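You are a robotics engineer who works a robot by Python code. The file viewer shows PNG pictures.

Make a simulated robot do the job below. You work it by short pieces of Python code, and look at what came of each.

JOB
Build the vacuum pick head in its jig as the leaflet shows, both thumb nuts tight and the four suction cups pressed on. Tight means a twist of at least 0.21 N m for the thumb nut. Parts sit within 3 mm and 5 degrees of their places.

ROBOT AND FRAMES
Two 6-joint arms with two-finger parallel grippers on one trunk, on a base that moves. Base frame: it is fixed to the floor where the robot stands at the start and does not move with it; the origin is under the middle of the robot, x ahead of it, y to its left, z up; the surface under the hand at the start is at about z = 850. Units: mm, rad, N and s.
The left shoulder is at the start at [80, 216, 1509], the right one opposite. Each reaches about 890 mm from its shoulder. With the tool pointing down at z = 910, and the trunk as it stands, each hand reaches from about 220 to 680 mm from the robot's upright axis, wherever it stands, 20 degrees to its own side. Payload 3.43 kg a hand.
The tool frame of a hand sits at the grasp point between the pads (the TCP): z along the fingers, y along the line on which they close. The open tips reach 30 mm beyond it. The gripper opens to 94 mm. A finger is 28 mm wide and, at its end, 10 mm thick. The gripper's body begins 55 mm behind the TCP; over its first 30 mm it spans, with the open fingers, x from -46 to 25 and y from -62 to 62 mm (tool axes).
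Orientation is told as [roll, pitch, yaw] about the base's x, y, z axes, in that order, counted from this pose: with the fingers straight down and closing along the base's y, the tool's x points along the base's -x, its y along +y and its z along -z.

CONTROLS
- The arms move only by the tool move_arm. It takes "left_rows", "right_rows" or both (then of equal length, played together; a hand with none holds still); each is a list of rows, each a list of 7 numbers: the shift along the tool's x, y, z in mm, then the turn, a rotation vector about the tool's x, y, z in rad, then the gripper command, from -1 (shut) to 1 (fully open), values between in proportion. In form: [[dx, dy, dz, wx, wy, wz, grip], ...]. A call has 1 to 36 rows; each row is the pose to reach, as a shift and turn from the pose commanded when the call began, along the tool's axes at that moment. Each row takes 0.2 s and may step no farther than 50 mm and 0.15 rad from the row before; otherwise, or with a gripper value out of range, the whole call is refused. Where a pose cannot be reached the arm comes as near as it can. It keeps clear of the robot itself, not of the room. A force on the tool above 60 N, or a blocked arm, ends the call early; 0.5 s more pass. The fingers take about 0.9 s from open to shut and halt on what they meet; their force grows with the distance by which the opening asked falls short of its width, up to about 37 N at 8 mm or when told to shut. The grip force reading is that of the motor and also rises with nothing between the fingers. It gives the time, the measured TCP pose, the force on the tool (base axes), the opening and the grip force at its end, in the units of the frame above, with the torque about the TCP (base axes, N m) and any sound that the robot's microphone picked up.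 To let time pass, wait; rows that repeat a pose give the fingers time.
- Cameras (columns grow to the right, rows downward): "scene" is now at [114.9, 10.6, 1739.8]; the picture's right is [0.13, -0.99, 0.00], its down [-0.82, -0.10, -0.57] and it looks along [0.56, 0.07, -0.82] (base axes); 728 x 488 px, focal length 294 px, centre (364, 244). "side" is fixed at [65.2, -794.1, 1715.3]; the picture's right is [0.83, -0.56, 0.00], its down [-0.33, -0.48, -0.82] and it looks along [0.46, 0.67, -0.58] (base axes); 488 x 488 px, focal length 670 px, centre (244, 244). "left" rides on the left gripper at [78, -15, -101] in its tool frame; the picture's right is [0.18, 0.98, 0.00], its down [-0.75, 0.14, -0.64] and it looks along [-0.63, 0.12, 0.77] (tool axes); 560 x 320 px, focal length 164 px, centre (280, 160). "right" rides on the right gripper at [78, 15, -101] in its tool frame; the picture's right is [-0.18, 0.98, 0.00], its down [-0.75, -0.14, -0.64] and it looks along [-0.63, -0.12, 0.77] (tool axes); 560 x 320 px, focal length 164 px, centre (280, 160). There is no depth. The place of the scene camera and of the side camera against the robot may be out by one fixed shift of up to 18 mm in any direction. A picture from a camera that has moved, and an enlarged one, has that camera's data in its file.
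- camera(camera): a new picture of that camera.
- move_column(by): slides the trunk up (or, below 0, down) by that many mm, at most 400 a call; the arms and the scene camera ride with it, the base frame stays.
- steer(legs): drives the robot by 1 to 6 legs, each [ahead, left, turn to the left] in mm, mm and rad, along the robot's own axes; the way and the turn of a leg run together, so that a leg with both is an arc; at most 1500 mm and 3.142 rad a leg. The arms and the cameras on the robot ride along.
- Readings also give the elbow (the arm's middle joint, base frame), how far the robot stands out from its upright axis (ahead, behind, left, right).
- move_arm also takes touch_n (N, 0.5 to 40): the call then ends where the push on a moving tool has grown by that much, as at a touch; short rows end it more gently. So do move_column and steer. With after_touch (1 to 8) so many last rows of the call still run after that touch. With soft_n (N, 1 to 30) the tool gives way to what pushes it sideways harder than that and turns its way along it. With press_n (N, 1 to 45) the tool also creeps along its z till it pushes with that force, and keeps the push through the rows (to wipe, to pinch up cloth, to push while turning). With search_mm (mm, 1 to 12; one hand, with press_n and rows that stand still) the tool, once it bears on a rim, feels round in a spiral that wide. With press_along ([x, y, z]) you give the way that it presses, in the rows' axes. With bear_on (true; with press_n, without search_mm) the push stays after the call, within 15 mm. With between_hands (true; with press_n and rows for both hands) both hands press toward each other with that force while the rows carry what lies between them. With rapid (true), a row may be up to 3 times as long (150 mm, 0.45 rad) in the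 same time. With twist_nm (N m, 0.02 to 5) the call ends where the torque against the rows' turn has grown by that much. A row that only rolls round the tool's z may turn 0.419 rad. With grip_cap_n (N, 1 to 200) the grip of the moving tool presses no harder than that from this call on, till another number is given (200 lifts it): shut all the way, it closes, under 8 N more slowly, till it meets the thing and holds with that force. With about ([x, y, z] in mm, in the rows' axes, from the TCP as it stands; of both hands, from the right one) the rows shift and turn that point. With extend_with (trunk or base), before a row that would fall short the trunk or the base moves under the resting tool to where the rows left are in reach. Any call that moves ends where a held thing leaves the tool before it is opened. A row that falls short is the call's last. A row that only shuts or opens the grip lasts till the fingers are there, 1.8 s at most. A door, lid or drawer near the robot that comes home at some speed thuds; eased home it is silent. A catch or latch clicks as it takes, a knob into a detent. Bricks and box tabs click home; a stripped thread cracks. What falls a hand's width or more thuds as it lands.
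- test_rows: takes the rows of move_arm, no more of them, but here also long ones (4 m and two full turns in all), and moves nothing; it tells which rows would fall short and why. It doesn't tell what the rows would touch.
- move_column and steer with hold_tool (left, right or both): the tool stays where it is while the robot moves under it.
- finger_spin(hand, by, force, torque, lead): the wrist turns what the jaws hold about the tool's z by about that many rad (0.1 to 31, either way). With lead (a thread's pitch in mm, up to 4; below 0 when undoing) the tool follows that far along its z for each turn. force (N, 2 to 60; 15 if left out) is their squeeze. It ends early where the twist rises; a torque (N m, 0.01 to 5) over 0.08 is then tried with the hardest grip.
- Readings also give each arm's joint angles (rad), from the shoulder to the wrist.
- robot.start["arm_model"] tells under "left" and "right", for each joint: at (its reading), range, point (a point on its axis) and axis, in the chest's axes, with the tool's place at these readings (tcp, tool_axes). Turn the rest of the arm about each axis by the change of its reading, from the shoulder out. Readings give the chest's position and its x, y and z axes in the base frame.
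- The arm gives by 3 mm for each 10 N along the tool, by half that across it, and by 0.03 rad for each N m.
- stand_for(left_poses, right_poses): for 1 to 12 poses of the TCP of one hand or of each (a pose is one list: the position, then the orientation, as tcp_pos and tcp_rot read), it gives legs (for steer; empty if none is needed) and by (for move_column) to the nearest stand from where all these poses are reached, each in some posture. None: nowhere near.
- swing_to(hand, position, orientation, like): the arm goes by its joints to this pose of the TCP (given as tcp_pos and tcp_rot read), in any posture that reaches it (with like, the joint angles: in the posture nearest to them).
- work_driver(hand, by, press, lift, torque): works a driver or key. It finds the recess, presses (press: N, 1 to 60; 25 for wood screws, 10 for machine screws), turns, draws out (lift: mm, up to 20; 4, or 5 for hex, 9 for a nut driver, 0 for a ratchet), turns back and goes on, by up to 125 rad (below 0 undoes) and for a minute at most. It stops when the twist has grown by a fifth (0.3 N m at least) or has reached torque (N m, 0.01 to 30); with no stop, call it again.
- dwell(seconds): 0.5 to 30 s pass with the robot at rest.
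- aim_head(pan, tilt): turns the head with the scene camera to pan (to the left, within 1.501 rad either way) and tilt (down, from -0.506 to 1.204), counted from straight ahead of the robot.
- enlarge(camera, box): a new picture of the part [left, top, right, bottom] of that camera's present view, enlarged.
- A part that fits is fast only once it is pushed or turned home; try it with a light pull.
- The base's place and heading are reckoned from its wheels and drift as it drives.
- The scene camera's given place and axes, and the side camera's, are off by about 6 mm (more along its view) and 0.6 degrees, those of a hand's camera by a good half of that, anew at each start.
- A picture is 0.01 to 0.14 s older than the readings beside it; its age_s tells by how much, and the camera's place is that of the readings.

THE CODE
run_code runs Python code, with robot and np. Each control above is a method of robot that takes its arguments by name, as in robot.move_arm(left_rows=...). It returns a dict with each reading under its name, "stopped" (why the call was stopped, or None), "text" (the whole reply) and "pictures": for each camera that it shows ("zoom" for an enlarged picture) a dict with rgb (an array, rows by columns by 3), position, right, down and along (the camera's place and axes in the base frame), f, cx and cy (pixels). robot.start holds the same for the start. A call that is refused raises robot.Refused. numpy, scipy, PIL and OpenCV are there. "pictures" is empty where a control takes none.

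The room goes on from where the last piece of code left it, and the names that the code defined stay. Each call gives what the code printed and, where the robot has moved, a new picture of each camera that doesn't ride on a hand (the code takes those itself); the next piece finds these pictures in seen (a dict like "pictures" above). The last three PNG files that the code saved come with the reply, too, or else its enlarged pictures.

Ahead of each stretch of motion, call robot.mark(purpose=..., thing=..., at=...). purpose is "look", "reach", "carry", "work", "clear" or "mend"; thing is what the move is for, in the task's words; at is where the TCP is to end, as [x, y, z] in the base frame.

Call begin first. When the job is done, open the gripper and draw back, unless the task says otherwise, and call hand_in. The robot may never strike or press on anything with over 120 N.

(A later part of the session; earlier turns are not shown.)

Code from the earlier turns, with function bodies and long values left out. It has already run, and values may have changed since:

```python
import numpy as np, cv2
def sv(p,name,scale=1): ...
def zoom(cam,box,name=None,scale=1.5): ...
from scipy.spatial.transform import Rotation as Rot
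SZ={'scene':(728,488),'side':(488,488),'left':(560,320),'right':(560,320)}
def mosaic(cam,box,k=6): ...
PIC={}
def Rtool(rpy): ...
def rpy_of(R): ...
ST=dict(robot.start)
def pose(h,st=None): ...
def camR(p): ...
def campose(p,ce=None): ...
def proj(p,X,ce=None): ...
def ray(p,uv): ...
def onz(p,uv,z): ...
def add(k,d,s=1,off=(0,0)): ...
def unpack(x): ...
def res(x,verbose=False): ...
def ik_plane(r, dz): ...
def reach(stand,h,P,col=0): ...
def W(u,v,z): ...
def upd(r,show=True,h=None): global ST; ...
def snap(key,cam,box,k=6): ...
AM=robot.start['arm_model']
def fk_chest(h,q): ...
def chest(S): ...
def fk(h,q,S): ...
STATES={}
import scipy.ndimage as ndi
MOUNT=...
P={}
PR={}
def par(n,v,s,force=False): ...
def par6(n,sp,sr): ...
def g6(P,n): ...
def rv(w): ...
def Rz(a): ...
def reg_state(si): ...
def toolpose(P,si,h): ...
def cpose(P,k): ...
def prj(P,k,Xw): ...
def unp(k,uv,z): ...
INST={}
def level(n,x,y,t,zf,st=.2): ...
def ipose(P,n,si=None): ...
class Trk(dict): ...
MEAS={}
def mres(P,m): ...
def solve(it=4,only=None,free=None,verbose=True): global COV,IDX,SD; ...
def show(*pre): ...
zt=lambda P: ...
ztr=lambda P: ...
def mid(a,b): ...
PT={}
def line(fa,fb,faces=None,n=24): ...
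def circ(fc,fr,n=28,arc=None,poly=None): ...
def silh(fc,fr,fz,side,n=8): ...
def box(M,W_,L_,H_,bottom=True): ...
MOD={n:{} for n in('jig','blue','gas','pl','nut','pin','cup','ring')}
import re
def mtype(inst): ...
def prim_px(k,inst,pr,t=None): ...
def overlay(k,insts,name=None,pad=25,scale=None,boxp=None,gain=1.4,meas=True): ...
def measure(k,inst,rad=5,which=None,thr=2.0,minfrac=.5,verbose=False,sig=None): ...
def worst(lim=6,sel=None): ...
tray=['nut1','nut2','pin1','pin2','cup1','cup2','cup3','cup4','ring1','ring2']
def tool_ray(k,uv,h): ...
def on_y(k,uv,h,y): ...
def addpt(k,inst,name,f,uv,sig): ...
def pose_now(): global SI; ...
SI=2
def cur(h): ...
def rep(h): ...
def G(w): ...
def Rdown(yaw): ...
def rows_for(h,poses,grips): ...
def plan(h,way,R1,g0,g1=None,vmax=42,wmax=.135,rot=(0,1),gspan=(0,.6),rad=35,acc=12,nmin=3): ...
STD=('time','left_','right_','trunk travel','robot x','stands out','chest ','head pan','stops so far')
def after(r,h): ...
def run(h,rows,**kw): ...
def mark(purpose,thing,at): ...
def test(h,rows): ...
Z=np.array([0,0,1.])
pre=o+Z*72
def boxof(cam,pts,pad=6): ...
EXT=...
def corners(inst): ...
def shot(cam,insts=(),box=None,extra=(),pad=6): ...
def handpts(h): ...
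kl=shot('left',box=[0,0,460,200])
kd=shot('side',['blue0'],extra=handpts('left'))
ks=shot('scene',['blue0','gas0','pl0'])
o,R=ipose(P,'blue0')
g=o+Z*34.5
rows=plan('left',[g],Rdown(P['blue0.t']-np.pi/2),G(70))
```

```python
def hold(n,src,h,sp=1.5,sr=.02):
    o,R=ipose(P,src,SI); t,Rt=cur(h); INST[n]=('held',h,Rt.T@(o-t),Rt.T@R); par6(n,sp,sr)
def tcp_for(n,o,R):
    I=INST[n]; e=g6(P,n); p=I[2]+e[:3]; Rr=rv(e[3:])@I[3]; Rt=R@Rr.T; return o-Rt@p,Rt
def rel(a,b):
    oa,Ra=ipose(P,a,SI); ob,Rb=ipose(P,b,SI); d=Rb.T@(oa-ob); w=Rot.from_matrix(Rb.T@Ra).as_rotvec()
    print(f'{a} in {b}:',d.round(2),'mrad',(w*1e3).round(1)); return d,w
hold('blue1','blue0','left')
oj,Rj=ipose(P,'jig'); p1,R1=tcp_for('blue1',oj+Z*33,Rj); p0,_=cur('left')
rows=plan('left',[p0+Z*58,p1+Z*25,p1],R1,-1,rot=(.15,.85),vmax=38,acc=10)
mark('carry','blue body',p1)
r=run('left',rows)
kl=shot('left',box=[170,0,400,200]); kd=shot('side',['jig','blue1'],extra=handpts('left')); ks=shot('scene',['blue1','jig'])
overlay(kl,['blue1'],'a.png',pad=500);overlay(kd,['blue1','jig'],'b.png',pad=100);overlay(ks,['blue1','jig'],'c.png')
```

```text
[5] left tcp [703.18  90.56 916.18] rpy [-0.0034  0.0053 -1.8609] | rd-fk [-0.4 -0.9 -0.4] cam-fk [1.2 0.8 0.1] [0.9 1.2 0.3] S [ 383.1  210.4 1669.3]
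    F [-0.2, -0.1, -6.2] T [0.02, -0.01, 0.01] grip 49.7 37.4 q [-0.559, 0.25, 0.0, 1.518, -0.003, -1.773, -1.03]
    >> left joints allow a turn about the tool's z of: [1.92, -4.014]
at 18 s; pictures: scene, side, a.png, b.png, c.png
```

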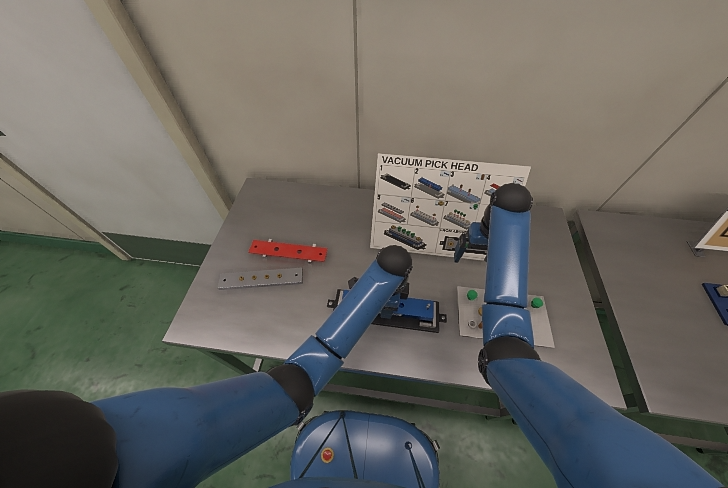

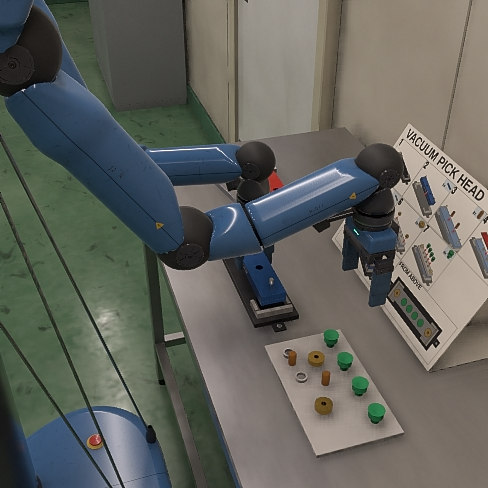

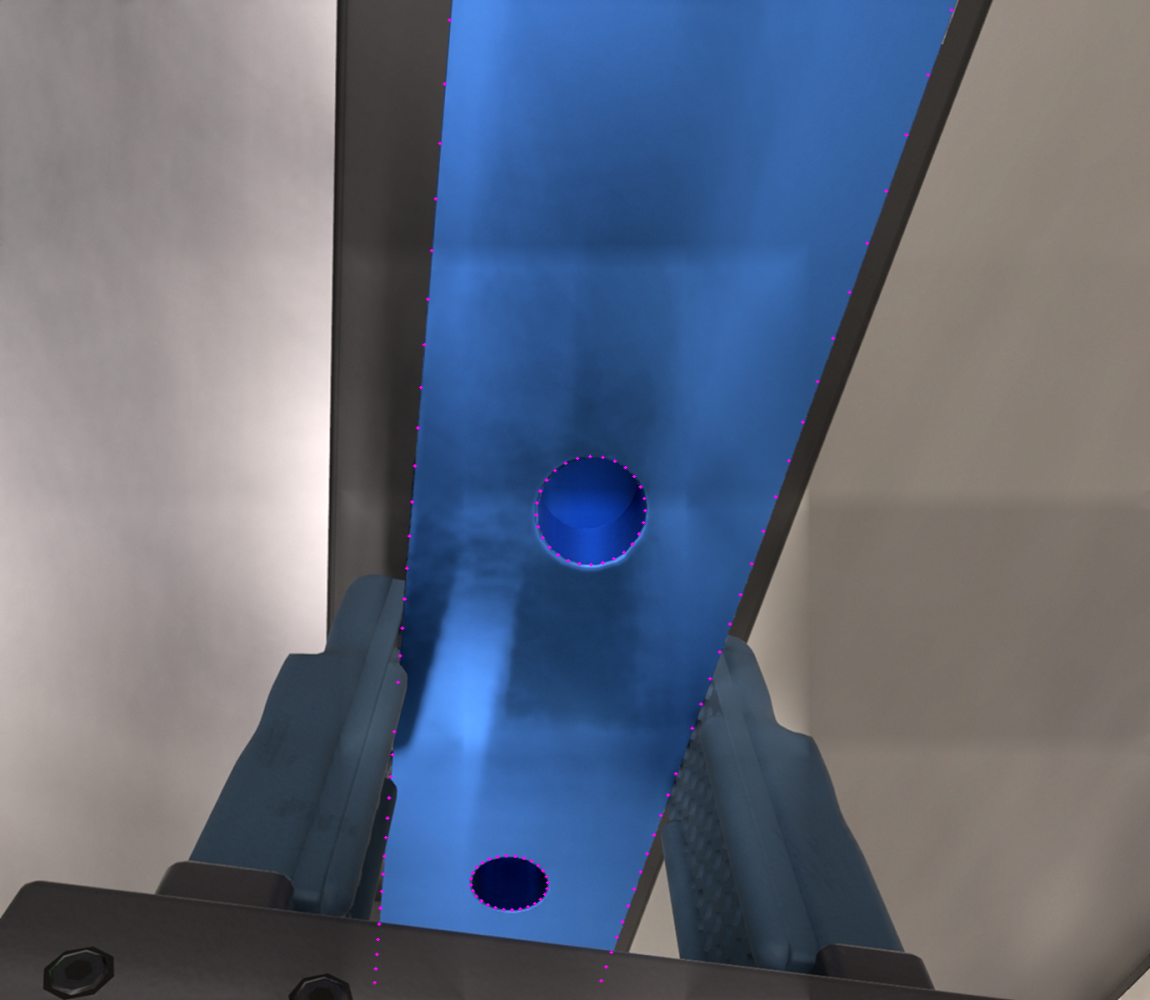

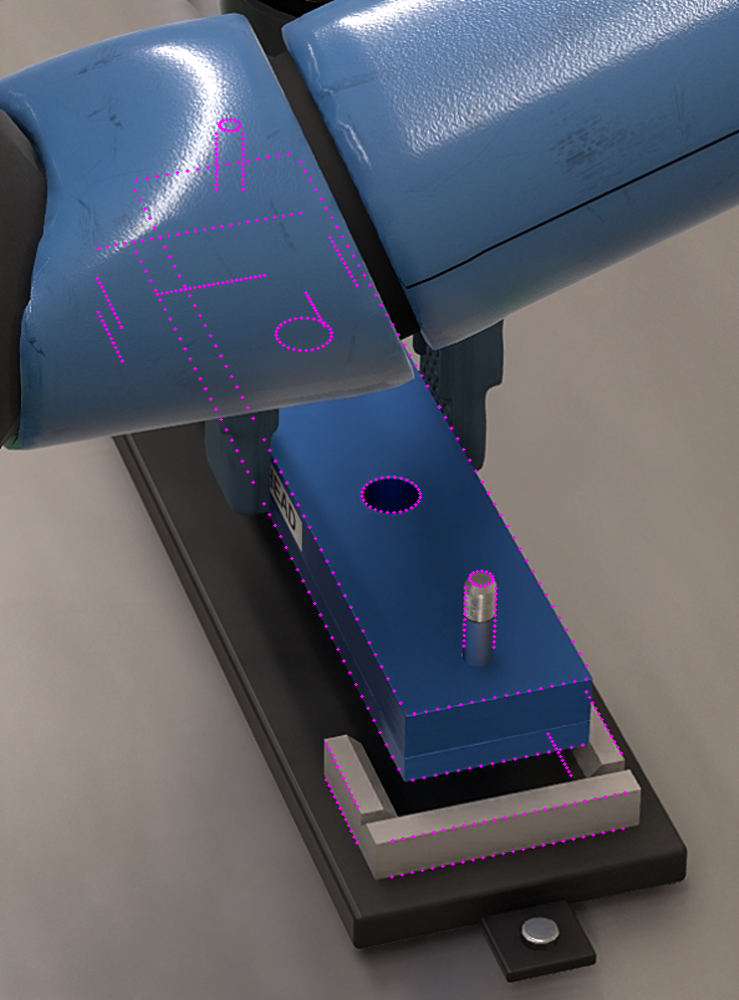

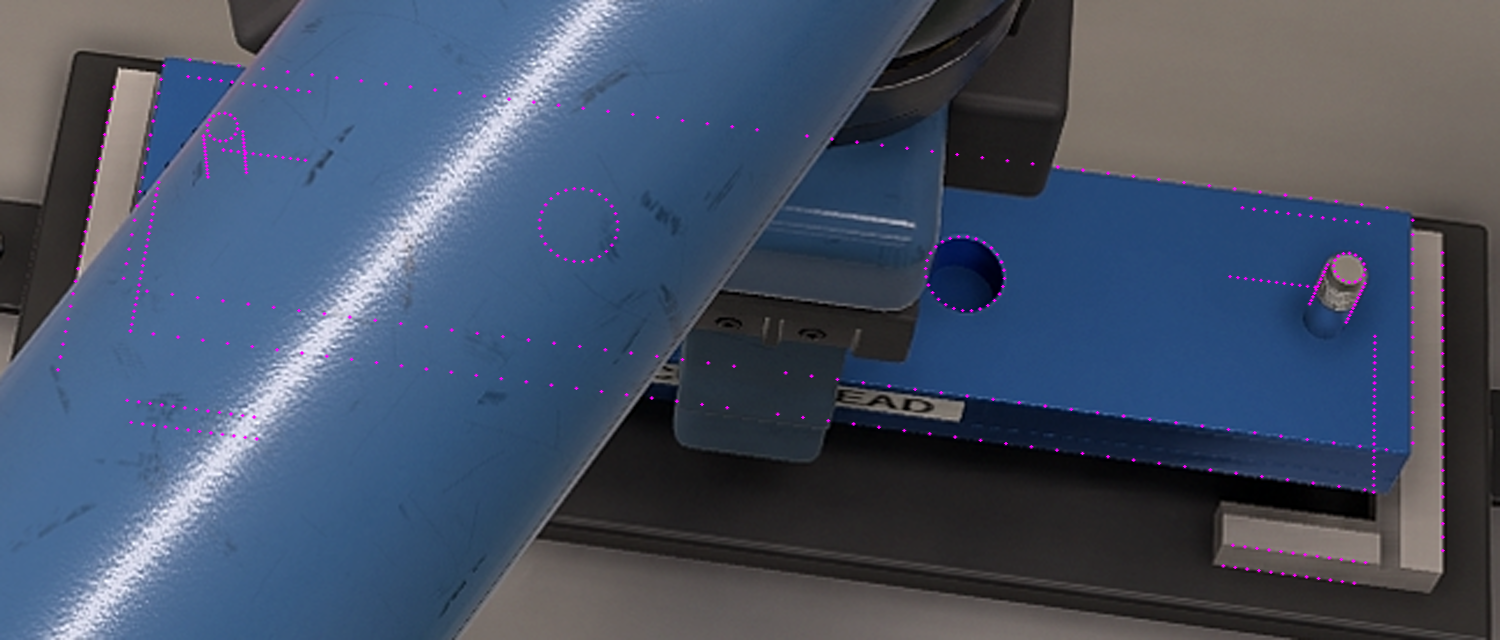

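```python
for rad in (8,4):
    measure(kl,'blue1',rad,'tl.*|h.*');measure(kd,'blue1',4,'tl.?10|bl-10|te-1|be-1|h-1|st-1');measure(kd,'jig',3,'e.-1|s.-1-1')
    measure(ks,'blue1',3,'tl.?10|te-1|h-1|st-1');measure(ks,'blue1',3,'te1',minfrac=.3);measure(ks,'jig',3,'eo.*|s.-1-1',minfrac=.4)
    solve(2)
worst(sel=lambda k:k[0] in(kl,ks,kd)); show('blue1','h.left.5'); rel('blue1','jig')
par('b.hd',14,2); MOD['blue']['hb1']=circ(lambda P:(0,P['h.l'],P['b.H']-P['b.hd']),lambda P:P['b.hr']-.1,arc=-1)
im=overlay(kl,['blue1'],'a.png',boxp=[580,490,840,750]); del MOD['blue']['hb1']
```

```text
cost 914.0 groups 583
cost 911.2 groups 583
('s5', 'blue1', 'te1') chi2 53.8 mean -2.1; 
blue1.0=0.07(0.17), blue1.3=0.0002(0.0026), blue1.1=0.13(0.08), blue1.4=0.0020(0.0012), blue1.2=-0.34(0.41), blue1.5=-0.0003(0.0009)
h.left.5.0=-0.12(0.18), h.left.5.3=0.0001(0.0005), h.left.5.1=0.20(0.15), h.left.5.4=-0.0000(0.0005), h.left.5.2=-0.46(0.16), h.left.5.5=0.0000(0.0005)
blue1 in jig: [ 0.27 -0.77 32.81] mrad [8.2 0.7 3.4]
at 18 s; pictures: a.png
```

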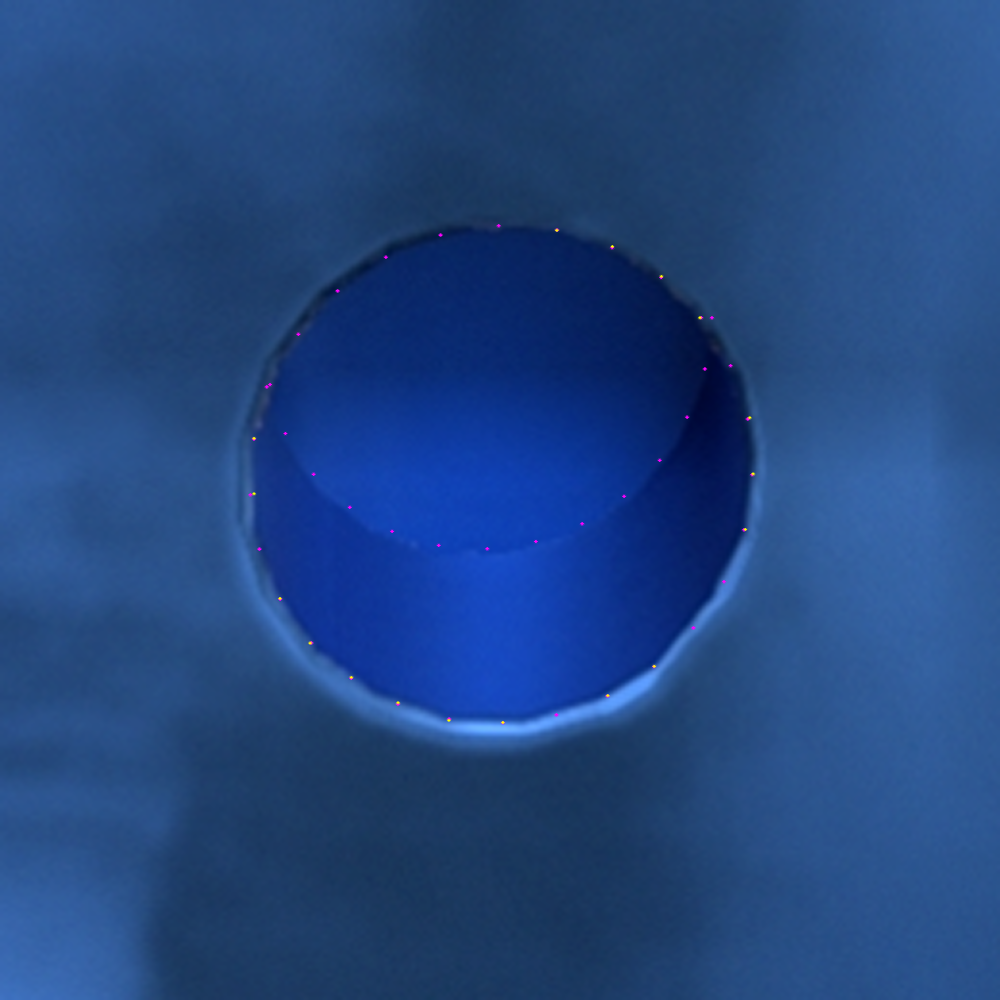

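```python
def descend(h,n,o,R,zs,grip):
    poses=[tcp_for(n,o+Z*z,R) for z in zs]; return rows_for(h,poses,[grip]*len(zs)),poses[-1][0]
oj,Rj=ipose(P,'jig')
rows,end=descend('left','blue1',oj,Rj,[29,25,21,17.5,15,13.5,12.3,11.3,10.3,9.5,9],-1)
mark('carry','blue body',end+Z*3)
r=run('left',rows,touch_n=9); rel('blue1','jig')
```

```text
[6] left tcp [704.39  92.06 895.44] rpy [-0.0003  0.0001 -1.8605] | rd-fk [-1.  -1.3  0.6] cam-fk [ 1.2 -1.6 -0.3] [ 0.7  1.  -0.5] S [ 382.6  210.6 1669.3]
    F [0.0, -0.8, -4.7] T [0.1, -0.01, -0.03] grip 49.7 36.7 q [-0.553, 0.244, 0.0, 1.461, 0.0, -1.705, -1.035]
    >> left joints allow a turn about the tool's z of: [1.92, -4.014]
    >> stopped in row 11 (left hand): the force on the tool changed by as much as was asked; the commanded pose now lies on the row's line, as far along as the tool got
blue1 in jig: [ 1.28  0.68 12.53] mrad [ 2.9 -2.4  3.8]
at 21 s; pictures: scene, side
```

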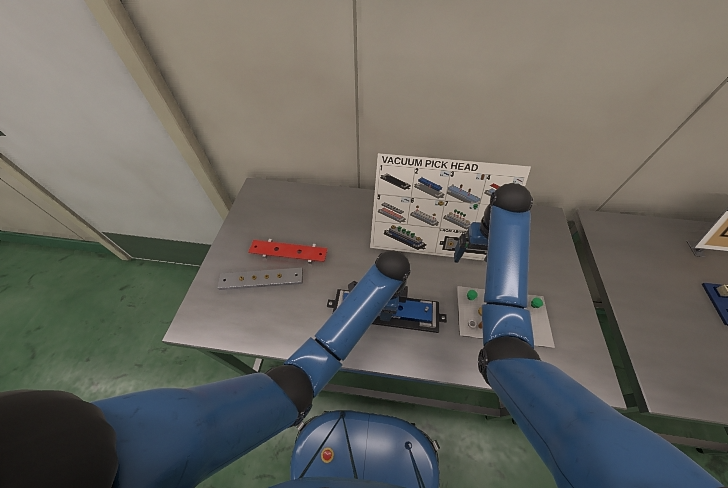

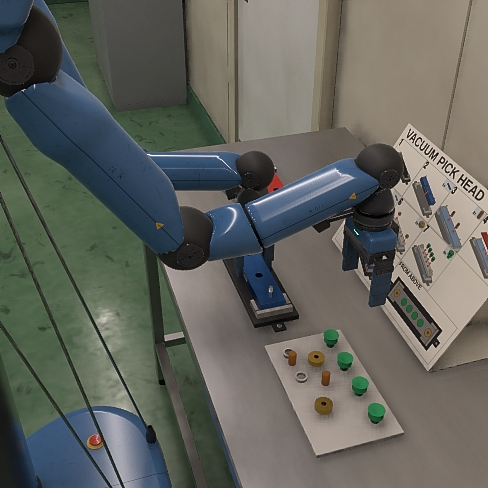

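```python
kd=shot('side',['jig','blue1']); ks=shot('scene',['blue1','jig'])
for i in range(3): PR[f'h.left.{SI}.{i}']=(0,.7); PR[f'h.left.{SI}.{i+3}']=(0,.002)
for rad in (6,3):
    measure(kd,'blue1',rad,'tl.?10|te-1|h-1|st-1');measure(kd,'jig',3,'e.-1|s.-1-1')
    measure(ks,'blue1',3,'tl.?10|te-1|h-1|st-1');measure(ks,'jig',3,'eo.*|s.-1-1',minfrac=.4)
    solve(2)
worst(3,sel=lambda k:k[0] in(ks,kd)); show(f'h.left.{SI}'); rel('blue1','jig')
overlay(kd,['blue1','jig'],'b.png',pad=100);overlay(ks,['blue1','jig'],'c.png')
```

```text
cost 943.8 groups 601
cost 931.1 groups 601
('d6', 'blue1', 'h-1') chi2 4.7 mean -0.3; ('s6', 'blue1', 'h-1') chi2 3.3 mean -0.1; 
h.left.6.0=-1.01(0.20), h.left.6.3=-0.0012(0.0014), h.left.6.1=-0.44(0.16), h.left.6.4=0.0005(0.0017), h.left.6.2=-0.39(0.19), h.left.6.5=-0.0009(0.0012)
blue1 in jig: [ 0.38 -0.16 12.12] mrad [ 1.2 -2.2  2.7]
at 21 s; pictures: b.png, c.png
```

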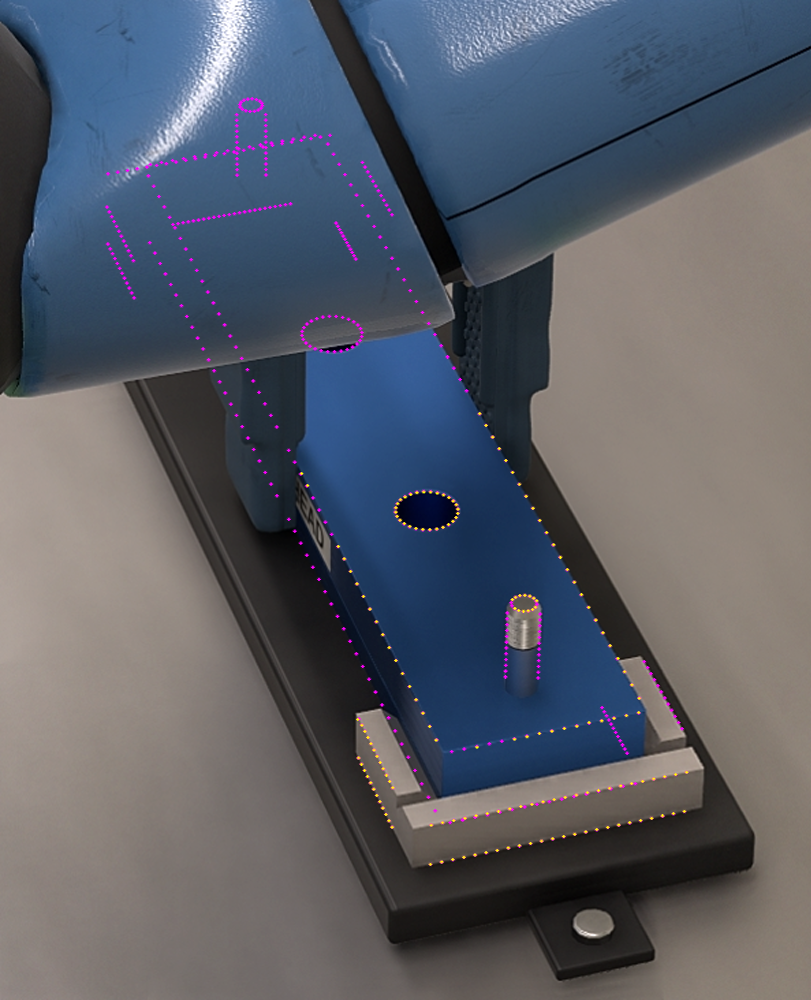

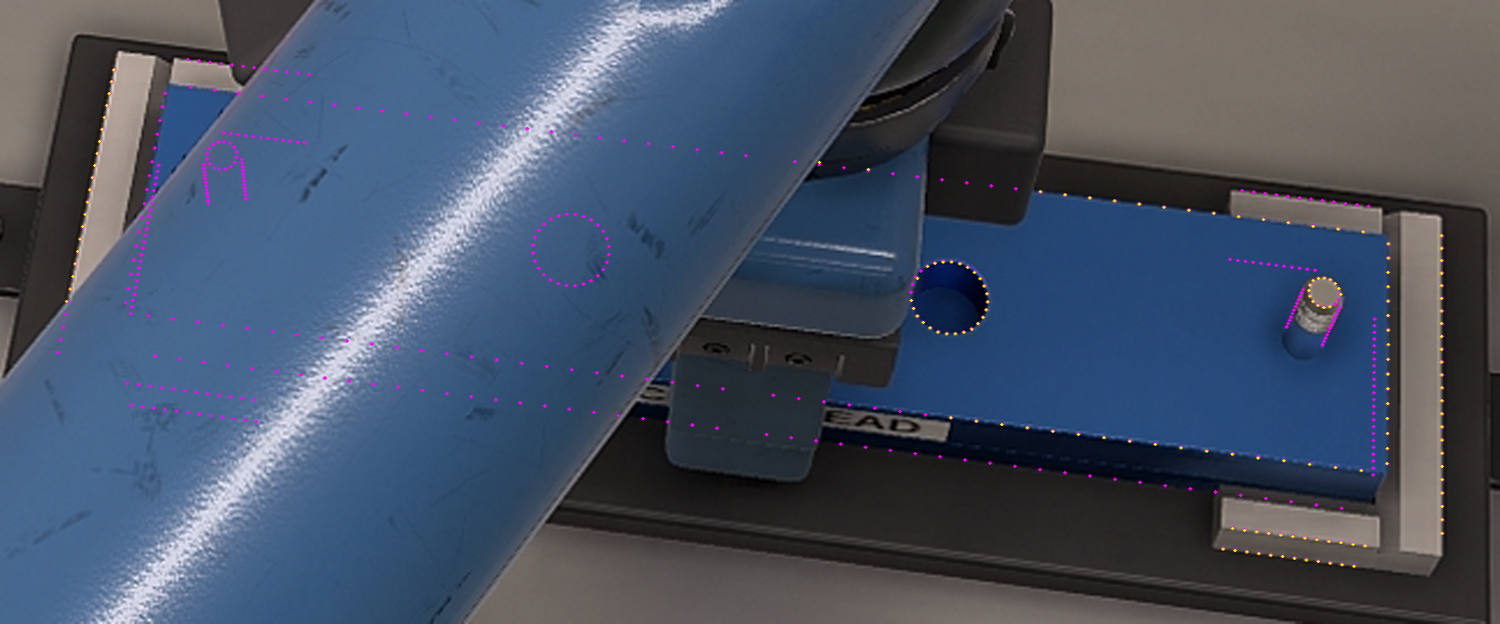

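```python
def reg_state(si):
    for h in AM: par6(f'h.{h}.{STATES[si][h].setdefault("id",si)}',.55,.0015)
for n in PR:
    m=re.fullmatch(r'h\.(left|right)\.\d+\.(\d)',n)
    if m: PR[n]=(0,.45 if int(m.group(2))<3 else .001)
o,R=ipose(P,'blue1',SI); level('blue2',o[0],o[1],np.arctan2(R[1,0],R[0,0]),lambda P:P['z0']+P['j.h'])
p0,_=cur('left')
mark('clear','blue body',p0)
r=run('left',[[0,0,0,0,0,0,G(68)]])
og,Rg=ipose(P,'gas0'); pre=og+Z*52; p0,_=cur('left')
rows=plan('left',[p0+Z*55,np.r_[pre[:2],p0[2]+45],pre],Rdown(P['gas0.t']-np.pi/2),G(68),rot=(.15,.85))
mark('reach','red gasket',pre)
r=run('left',rows); print(pre)
o,R=ipose(P,'pin1'); pre=o+Z*(P['i.H']+30+14)
rows=plan('right',[pre+Z*25,pre],Rdown(P['jig.t']),1,G(34),gspan=(0,.8)); test('right',rows)
mark('reach','first orange pin',pre)
r=run('right',rows); print(pre)
kr=shot('right',box=[150,0,560,200]); kl=shot('left',box=[0,0,420,200]); ks=shot('scene',['blue2','jig']); kd=shot('side',['jig','blue2','pin1','pin2','gas0'])
overlay(kr,['blue2','jig']+tray,'a.png');overlay(kl,['gas0','pl0'],'b.png',pad=100);overlay(kd,['blue2','jig','pin1','gas0'],'c.png')
```

```text
[7] left tcp [702.76  92.31 894.4 ] rpy [-0.0009 -0.0074 -1.8624] | rd-fk [ 0.8 -0.  -0.1] cam-fk [ 2.3  0.  -0.2] [1.3 1.8 0.4] S [ 382.2  210.8 1669.4]
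    F [-0.3, 0.0, 0.1] T [0.0, 0.0, 0.01] grip 67.9 0.1 q [-0.552, 0.239, 0.0, 1.464, 0.007, -1.7, -1.037]
    >> left_mean force: [-0.02, -0.25, -1.15]
    >> right_mean force: [-0.35, 0.19, -0.22]
    >> left joints allow a turn about the tool's z of: [1.92, -4.014]
[8] left tcp [949.65 364.99 914.54] rpy [-0.0009 -0.0001 -1.8615] | rd-fk [-0.6  0.  -0.6] cam-fk [ 0.8 -0.3 -0.9] [-0.1 -0.7 -0.6] S [ 382.1  210.8 1669.4]
    F [0.3, 0.2, -0.4] T [-0.01, 0.02, 0.0] grip 67.9 0.0 q [0.176, 0.586, 0.0, 0.986, 0.0, -1.573, -1.765]
    >> left joints allow a turn about the tool's z of: [1.222, -4.712]
[948.182 366.233 913.02 ]
8 rows: every row is in reach
[9] right tcp [ 615.85 -156.85  926.6 ] rpy [ 0.0022  0.0015 -0.286 ] | rd-fk [ 0.2 -0.6  0.7] cam-fk [0.1 1.3 0.6] [ 0.1  0.2 -0.5] S [ 382.   210.9 1669.4]
    F [0.6, -0.7, -1.0] T [0.03, 0.02, -0.03] grip 34.0 0.0 q [0.18, 0.037, 0.0, 1.822, 0.002, -1.861, -0.166]
    >> right joints allow a turn about the tool's z of: [3.142, -2.793]
[ 615.489 -158.003  926.93 ]
at 27 s; pictures: scene, side, a.png, b.png, c.png
```

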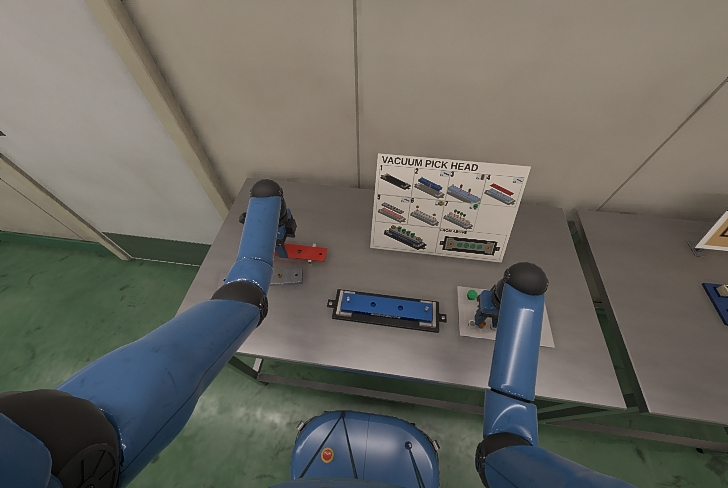

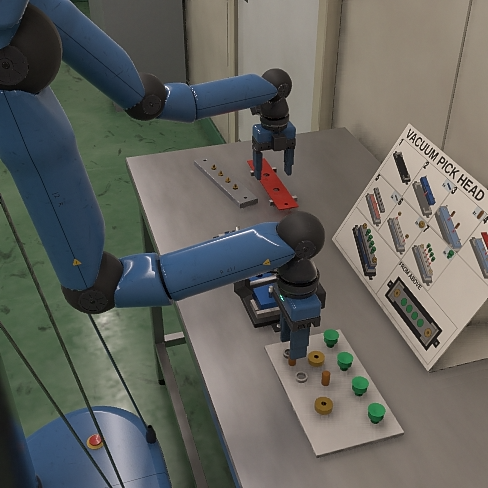

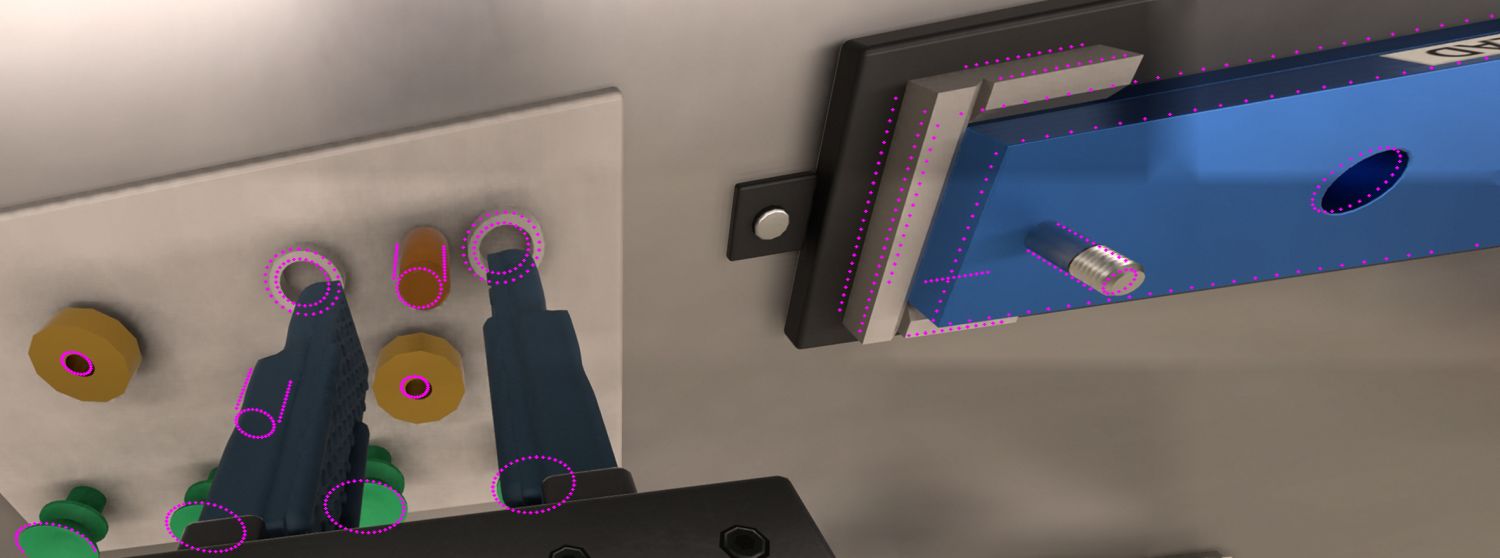

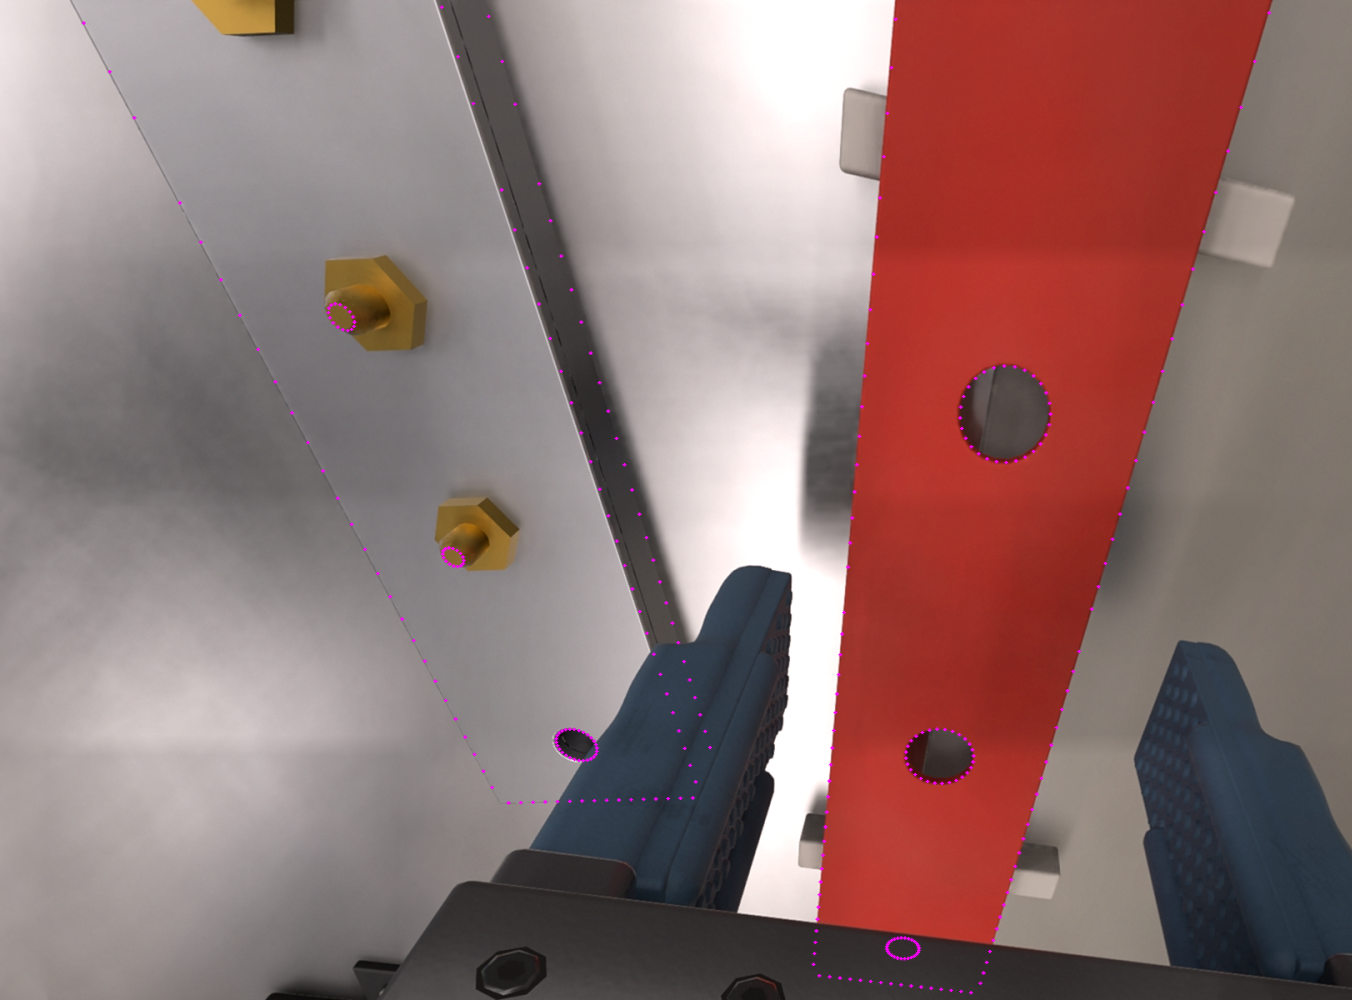

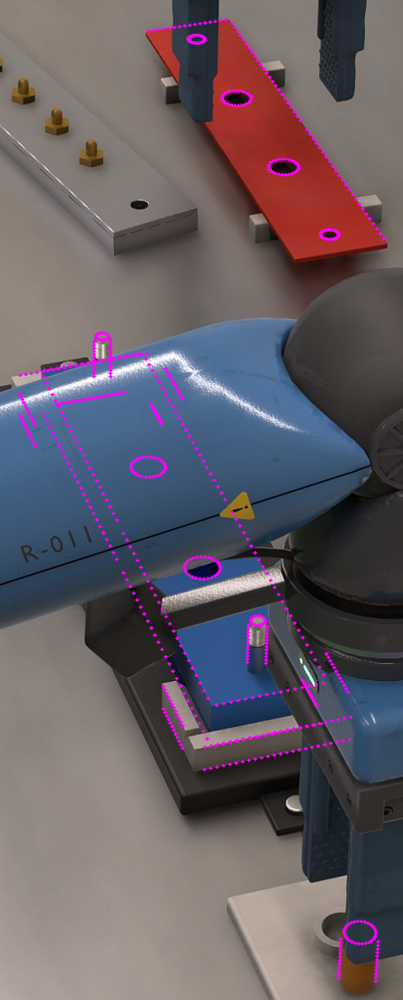

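```python
def reg_state(si):
    for h in AM: par6(f'h.{h}.{STATES[si][h].setdefault("id",si)}',.7,.003)
for n in PR:
    m=re.fullmatch(r'h\.(left|right)\.(\d+)\.(\d)',n)
    if m and int(m.group(2))>2: PR[n]=(0,.7 if int(m.group(3))<3 else .003)
for rad in (16,8,4):
    measure(kr,'blue2',rad,'tl.?10|te-1|h-1'+('|st-1' if rad<5 else ''));measure(kr,'jig',rad,'e[ob]-1|s[ob]-1-1')
    for i in('nut1','nut2','pin1','cup4','cup2'): measure(kr,i,min(rad,10))
    if rad<10:
        for i in('ring1','ring2'): measure(kr,i,rad-2)
    measure(kl,'gas0',min(rad,6),'tl.*|h.*');measure(kl,'pl0',min(rad,6),'tl-1.*|te-1|s-1|bt[01]')
    measure(ks,'blue2',3,'t.*|h.*|st.*');measure(ks,'jig',3,'eo.*|s[ob].*-1')
    measure(kd,'blue2',4,'te-1|st.*');measure(kd,'gas0',3);measure(kd,'jig',3,'e[ob]-1|s[ob]-1-1')
    solve(2)
worst(5,sel=lambda k:k[0] in(ks,kd,kl,kr)); show(f'h.right.{SI}','h.left.8','c.right','c.left','z0','pin1'); rel('blue2','jig'); rel('pin1','Tr')
overlay(kr,['blue2','jig']+tray,'a.png')
```

```text
cost 1039.6 groups 652
cost 986.6 groups 656
cost 961.8 groups 656
('r9', 'blue2', 'tl10') chi2 30.1 mean 2.7; ('r9', 'blue2', 'h-1') chi2 6.9 mean -0.6; ('l9', 'pl0', 's-1') chi2 5.6 mean 0.5; ('s9', 'blue2', 'h-1') chi2 7.8 mean 0.1; 
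h.right.9.0=-0.66(0.26), h.right.9.3=-0.0007(0.0007), h.right.9.1=-0.86(0.26), h.right.9.4=0.0008(0.0015), h.right.9.2=-0.56(0.21), h.right.9.5=-0.0001(0.0007)
h.left.8.0=0.00(0.70), h.left.8.3=0.0000(0.0030), h.left.8.1=0.00(0.70), h.left.8.4=0.0000(0.0030), h.left.8.2=0.00(0.70), h.left.8.5=0.0000(0.0030)
c.right.0=2.14(0.11), c.right.3=0.0009(0.0009), c.right.1=-1.03(0.33), c.right.4=0.0008(0.0007), c.right.2=-4.81(0.38), c.right.5=0.0031(0.0008)
c.left.0=1.15(0.11), c.left.3=0.0006(0.0007), c.left.1=0.23(0.32), c.left.4=0.0019(0.0007), c.left.2=-2.28(0.35), c.left.5=-0.0000(0.0007)
z0=849.19(0.44)
pin1.x=615.71(0.33), pin1.y=-157.80(0.27), pin1.t=-0.2889(0.0001)
blue2 in jig: [ 0.28 -0.34 12.03] mrad [0.  0.  1.4]
pin1 in Tr: [-0.68 -0.04 71.44] mrad [  -4.3 3139.5    2.1]
at 27 s; pictures: a.png
```

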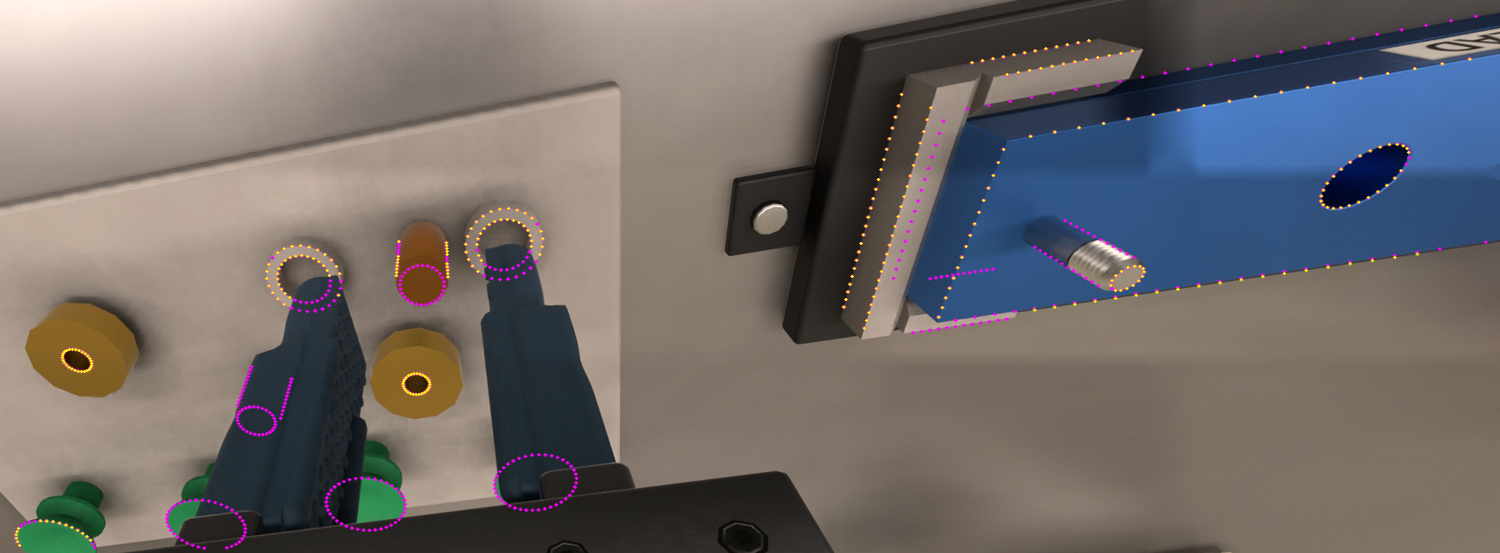

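```python
for h in AM:
    for i in range(3): par(f'cb.{h}.{i}',0,1); par(f'cb.{h}.{i+3}',0,.002)
def add_read(si,h):
    s=STATES[si][h]; pf,Rf=s['fk']; n=f'h.{h}.{s["id"]}'
    a=s['rd'][0]-pf; b=s['hc'][0]-pf-Rf@MOUNT[h][0]
    wa=Rot.from_matrix(s['rd'][1]@Rf.T).as_rotvec()
    return a,Rf.T@b,wa
for h in AM:
    for si in sorted(STATES):
        if STATES[si][h]['id']==si:
            a,b,wa=add_read(si,h); e=g6(P,f'h.{h}.{si}'); print(h,si,'vis',e[:3].round(1),(e[3:]*1e3).round(1),'rd',a.round(1),(wa*1e3).round(1),'cam(tool)',b.round(1))
MEAS.pop((kr,'blue2','tl10'),None)
Rp=Rdown(P['jig.t'])
o,R=ipose(P,'pin1'); g=o+Z*(P['i.H']-12+30)
mark('reach','first orange pin',g)
rows=plan('right',[g],Rp,G(34)); rows.append(rows[-1][:6]+[-1])
r=run('right',rows,grip_cap_n=22); print(g)
```

```text
left 0 vis [1.1 1.7 0.1] [1.2 0.1 0.9] rd [-0.1 -0.2  0.2] [ 1.  -0.1 -0. ] cam(tool) [-1.  -0.  -0.1]
left 1 vis [-0.8 -1.   0.4] [-0.6  0.4 -0.7] rd [ 0.5 -1.3  0.4] [0.2 0.9 0.5] cam(tool) [ 0.6 -1.3  0.4]
left 2 vis [-0.7 -0.4  0.4] [ 0.4 -0.6 -0.3] rd [ 0.7 -0.5  0.3] [0.2 0.8 0.5] cam(tool) [-0.5  0.7  1.1]
left 3 vis [ 0.2 -0.5 -0.4] [ 0.8 -1.9  3.5] rd [ 0.1  0.3 -0.1] [-1.2  1.9  3.1] cam(tool) [-1.   1.8  0.4]
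left 4 vis [0. 0. 0.] [0. 0. 0.] rd [-0.1 -0.1  0.5] [-2.2  0.6  1.5] cam(tool) [1.4 1.2 0.6]
left 5 vis [ 0.1  0.3 -0.5] [ 1.2 -0.5  1.1] rd [-0.4 -0.9 -0.4] [-0.1  0.6  1.9] cam(tool) [ 1.1  0.9 -0.1]
left 6 vis [-0.8 -0.4 -0.4] [-0.7  0.4 -0.5] rd [-1.  -1.3  0.6] [ 0.1  0.7 -0.5] cam(tool) [-1.2  1.6  0.3]
left 7 vis [0. 0. 0.] [0. 0. 0.] rd [ 0.8 -0.  -0.1] [-1.8 -0.4  0.4] cam(tool) [0.7 2.2 0.2]
left 8 vis [0. 0. 0.] [0. 0. 0.] rd [-0.6  0.  -0.6] [ 1.4  0.7 -0.5] cam(tool) [-0.1  0.8  0.9]
left 9 vis [ 0.2 -0.3 -0.5] [1.3 2.7 0.2] rd [-0.8  0.5 -1. ] [1.8 3.7 0.5] cam(tool) [0.2 0.6 1.2]
right 0 vis [ 1.2  2.3 -0.2] [ 0.  -0.5 -0. ] rd [ 0.4 -0.9  0.1] [-2.   1.  -0.9] cam(tool) [-1.2 -0.1 -0.4]
right 1 vis [-0.8 -0.4 -0.1] [-0.4  0.7 -0.2] rd [ 0.2 -0.9 -0.3] [ 0.9 -0.2  1.6] cam(tool) [ 0.2 -0.6 -0.6]
right 2 vis [-0.6 -0.7  0.5] [-0.9  0.2 -0.2] rd [ 0.9 -0.6  1. ] [ 0.9 -0.4  1.6] cam(tool) [ 0.3  0.3 -1.1]
right 9 vis [-0.7 -0.9 -0.6] [-0.7  0.8 -0.1] rd [ 0.2 -0.6  0.7] [0.9 0.3 0. ] cam(tool) [ 0.3  1.3 -0.6]
[10] right tcp [ 617.08 -157.08  902.17] rpy [ 0.0003  0.002  -0.2966] | rd-fk [0.3 0.1 0.3] cam-fk [0.2 0.4 1. ] [-0.1  0.6 -0.5] S [ 382.2  210.8 1669.4]
    F [-0.5, 0.4, 0.1] T [0.0, -0.02, 0.0] grip 12.7 21.5 q [0.178, 0.031, 0.0, 1.752, 0.0, -1.785, -0.154]
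    >> right joints allow a turn about the tool's z of: [3.142, -2.793]
[ 615.71  -157.803  901.181]
at 30 s; pictures: scene, side
```

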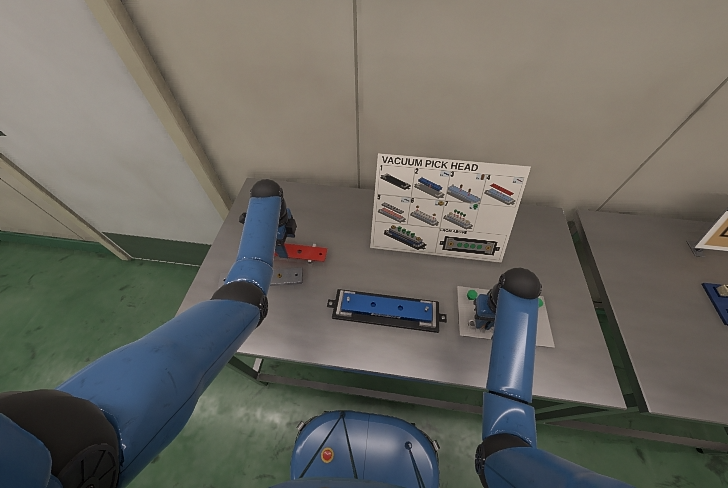

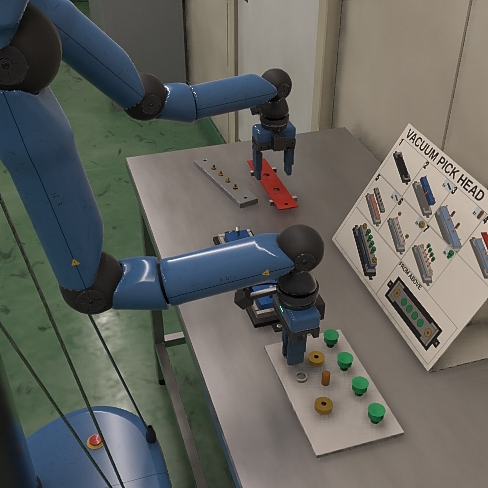

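```python
par('sc0.x',0,4);par('sc0.y',0,4)
def cpose(P,k):
    p=PIC[k]; c=p['cam']
    if c in MOUNT:
        t,R=toolpose(P,p['si'],c); t=t+R@MOUNT[c][0]; R=R@MOUNT[c][1]
    else:
        if 'R' not in p: p['R']=camR(p)
        t,R=p['position'],p['R']
        if c=='scene' and p['si']==0: b=g6(P,'base0'); B=rv(b[3:]); t=B@t+b[:3]+[P['sc0.x'],P['sc0.y'],0]; R=B@R
    e=g6(P,'c.'+c); return t+R@e[:3],R@rv(e[3:])
for m in MEAS.values(): m.pop('dep',None)
solve(3); show('sc0','z0','jig','c.right','c.left','h.right.9','h.left.9')
hold('pin1h','pin1','right',1.5,.03)
def site(n,parent,loc):
    INST[n]=('site',parent,loc)
_ipose=ipose
def ipose(P,n,si=None):
    I=INST[n]
    if I[0]=='site': o,R=ipose(P,I[1],si); return o+R@np.array(I[2](P),float),R
    return _ipose(P,n,si)
site('boreL','blue2',lambda P:(0,P['h.l'],P['b.H']));site('boreR','blue2',lambda P:(0,-P['h.l'],P['b.H']))
o,R=ipose(P,'boreL'); p1,R1=tcp_for('pin1h',o+Z*5,R); p0,_=cur('right'); zc=968
rows=plan('right',[np.r_[p0[:2],zc],np.r_[p1[:2],zc],p1],R1,-1,rad=30); test('right',rows)
mark('carry','first orange pin',p1)
r=run('right',rows)
par('i.rb',6.4,.6);par('i.zb',0,.01)
MOD['pin']['b']=circ(lambda P:(0,0,P['i.zb']),lambda P:P['i.rb'],40,arc=1)
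kr=shot('right',box=[110,20,500,190]); kd=shot('side',['blue2','pin1h']); ks=shot('scene',['blue2','pin1h'])
overlay(kr,['blue2','pin1h'],'a.png');overlay(kr,['pin1h'],'b.png',pad=120);overlay(kd,['blue2','pin1h'],'c.png')
```

```text
cost 936.8 groups 655
sc0.x=-1.89(0.39), sc0.y=-3.14(0.39)
z0=849.26(0.44)
jig.x=703.34(0.25), jig.y=91.81(0.23), jig.t=-0.2890(0.0007)
c.right.0=2.02(0.11), c.right.3=0.0004(0.0009), c.right.1=-1.41(0.33), c.right.4=0.0011(0.0007), c.right.2=-5.10(0.38), c.right.5=0.0030(0.0008)
c.left.0=1.23(0.11), c.left.3=0.0006(0.0007), c.left.1=-0.10(0.32), c.left.4=0.0020(0.0007), c.left.2=-2.56(0.35), c.left.5=-0.0003(0.0007)
h.right.9.0=0.17(0.29), h.right.9.3=-0.0008(0.0007), h.right.9.1=-0.24(0.28), h.right.9.4=0.0002(0.0015), h.right.9.2=-0.53(0.21), h.right.9.5=-0.0000(0.0007)
h.left.9.0=0.29(0.33), h.left.9.3=0.0014(0.0013), h.left.9.1=0.02(0.30), h.left.9.4=0.0027(0.0017), h.left.9.2=-0.43(0.22), h.left.9.5=0.0003(0.0008)
13 rows: every row is in reach
[11] right tcp [714.78 129.11 936.21] rpy [ 0.0015  0.001  -0.2971] | rd-fk [0.3 1.  0.3] cam-fk [-0.3  0.7  1.3] [-0.   2.3 -0. ] S [ 382.2  211.  1669.4]
    F [0.3, 0.0, -0.1] T [-0.05, -0.01, -0.01] grip 12.7 22.3 q [-0.56, 0.26, 0.0, 1.566, 0.002, -1.826, 0.585]
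    >> right joints allow a turn about the tool's z of: [2.269, -3.491]
at 33 s; pictures: scene, side, a.png, b.png, c.png
```

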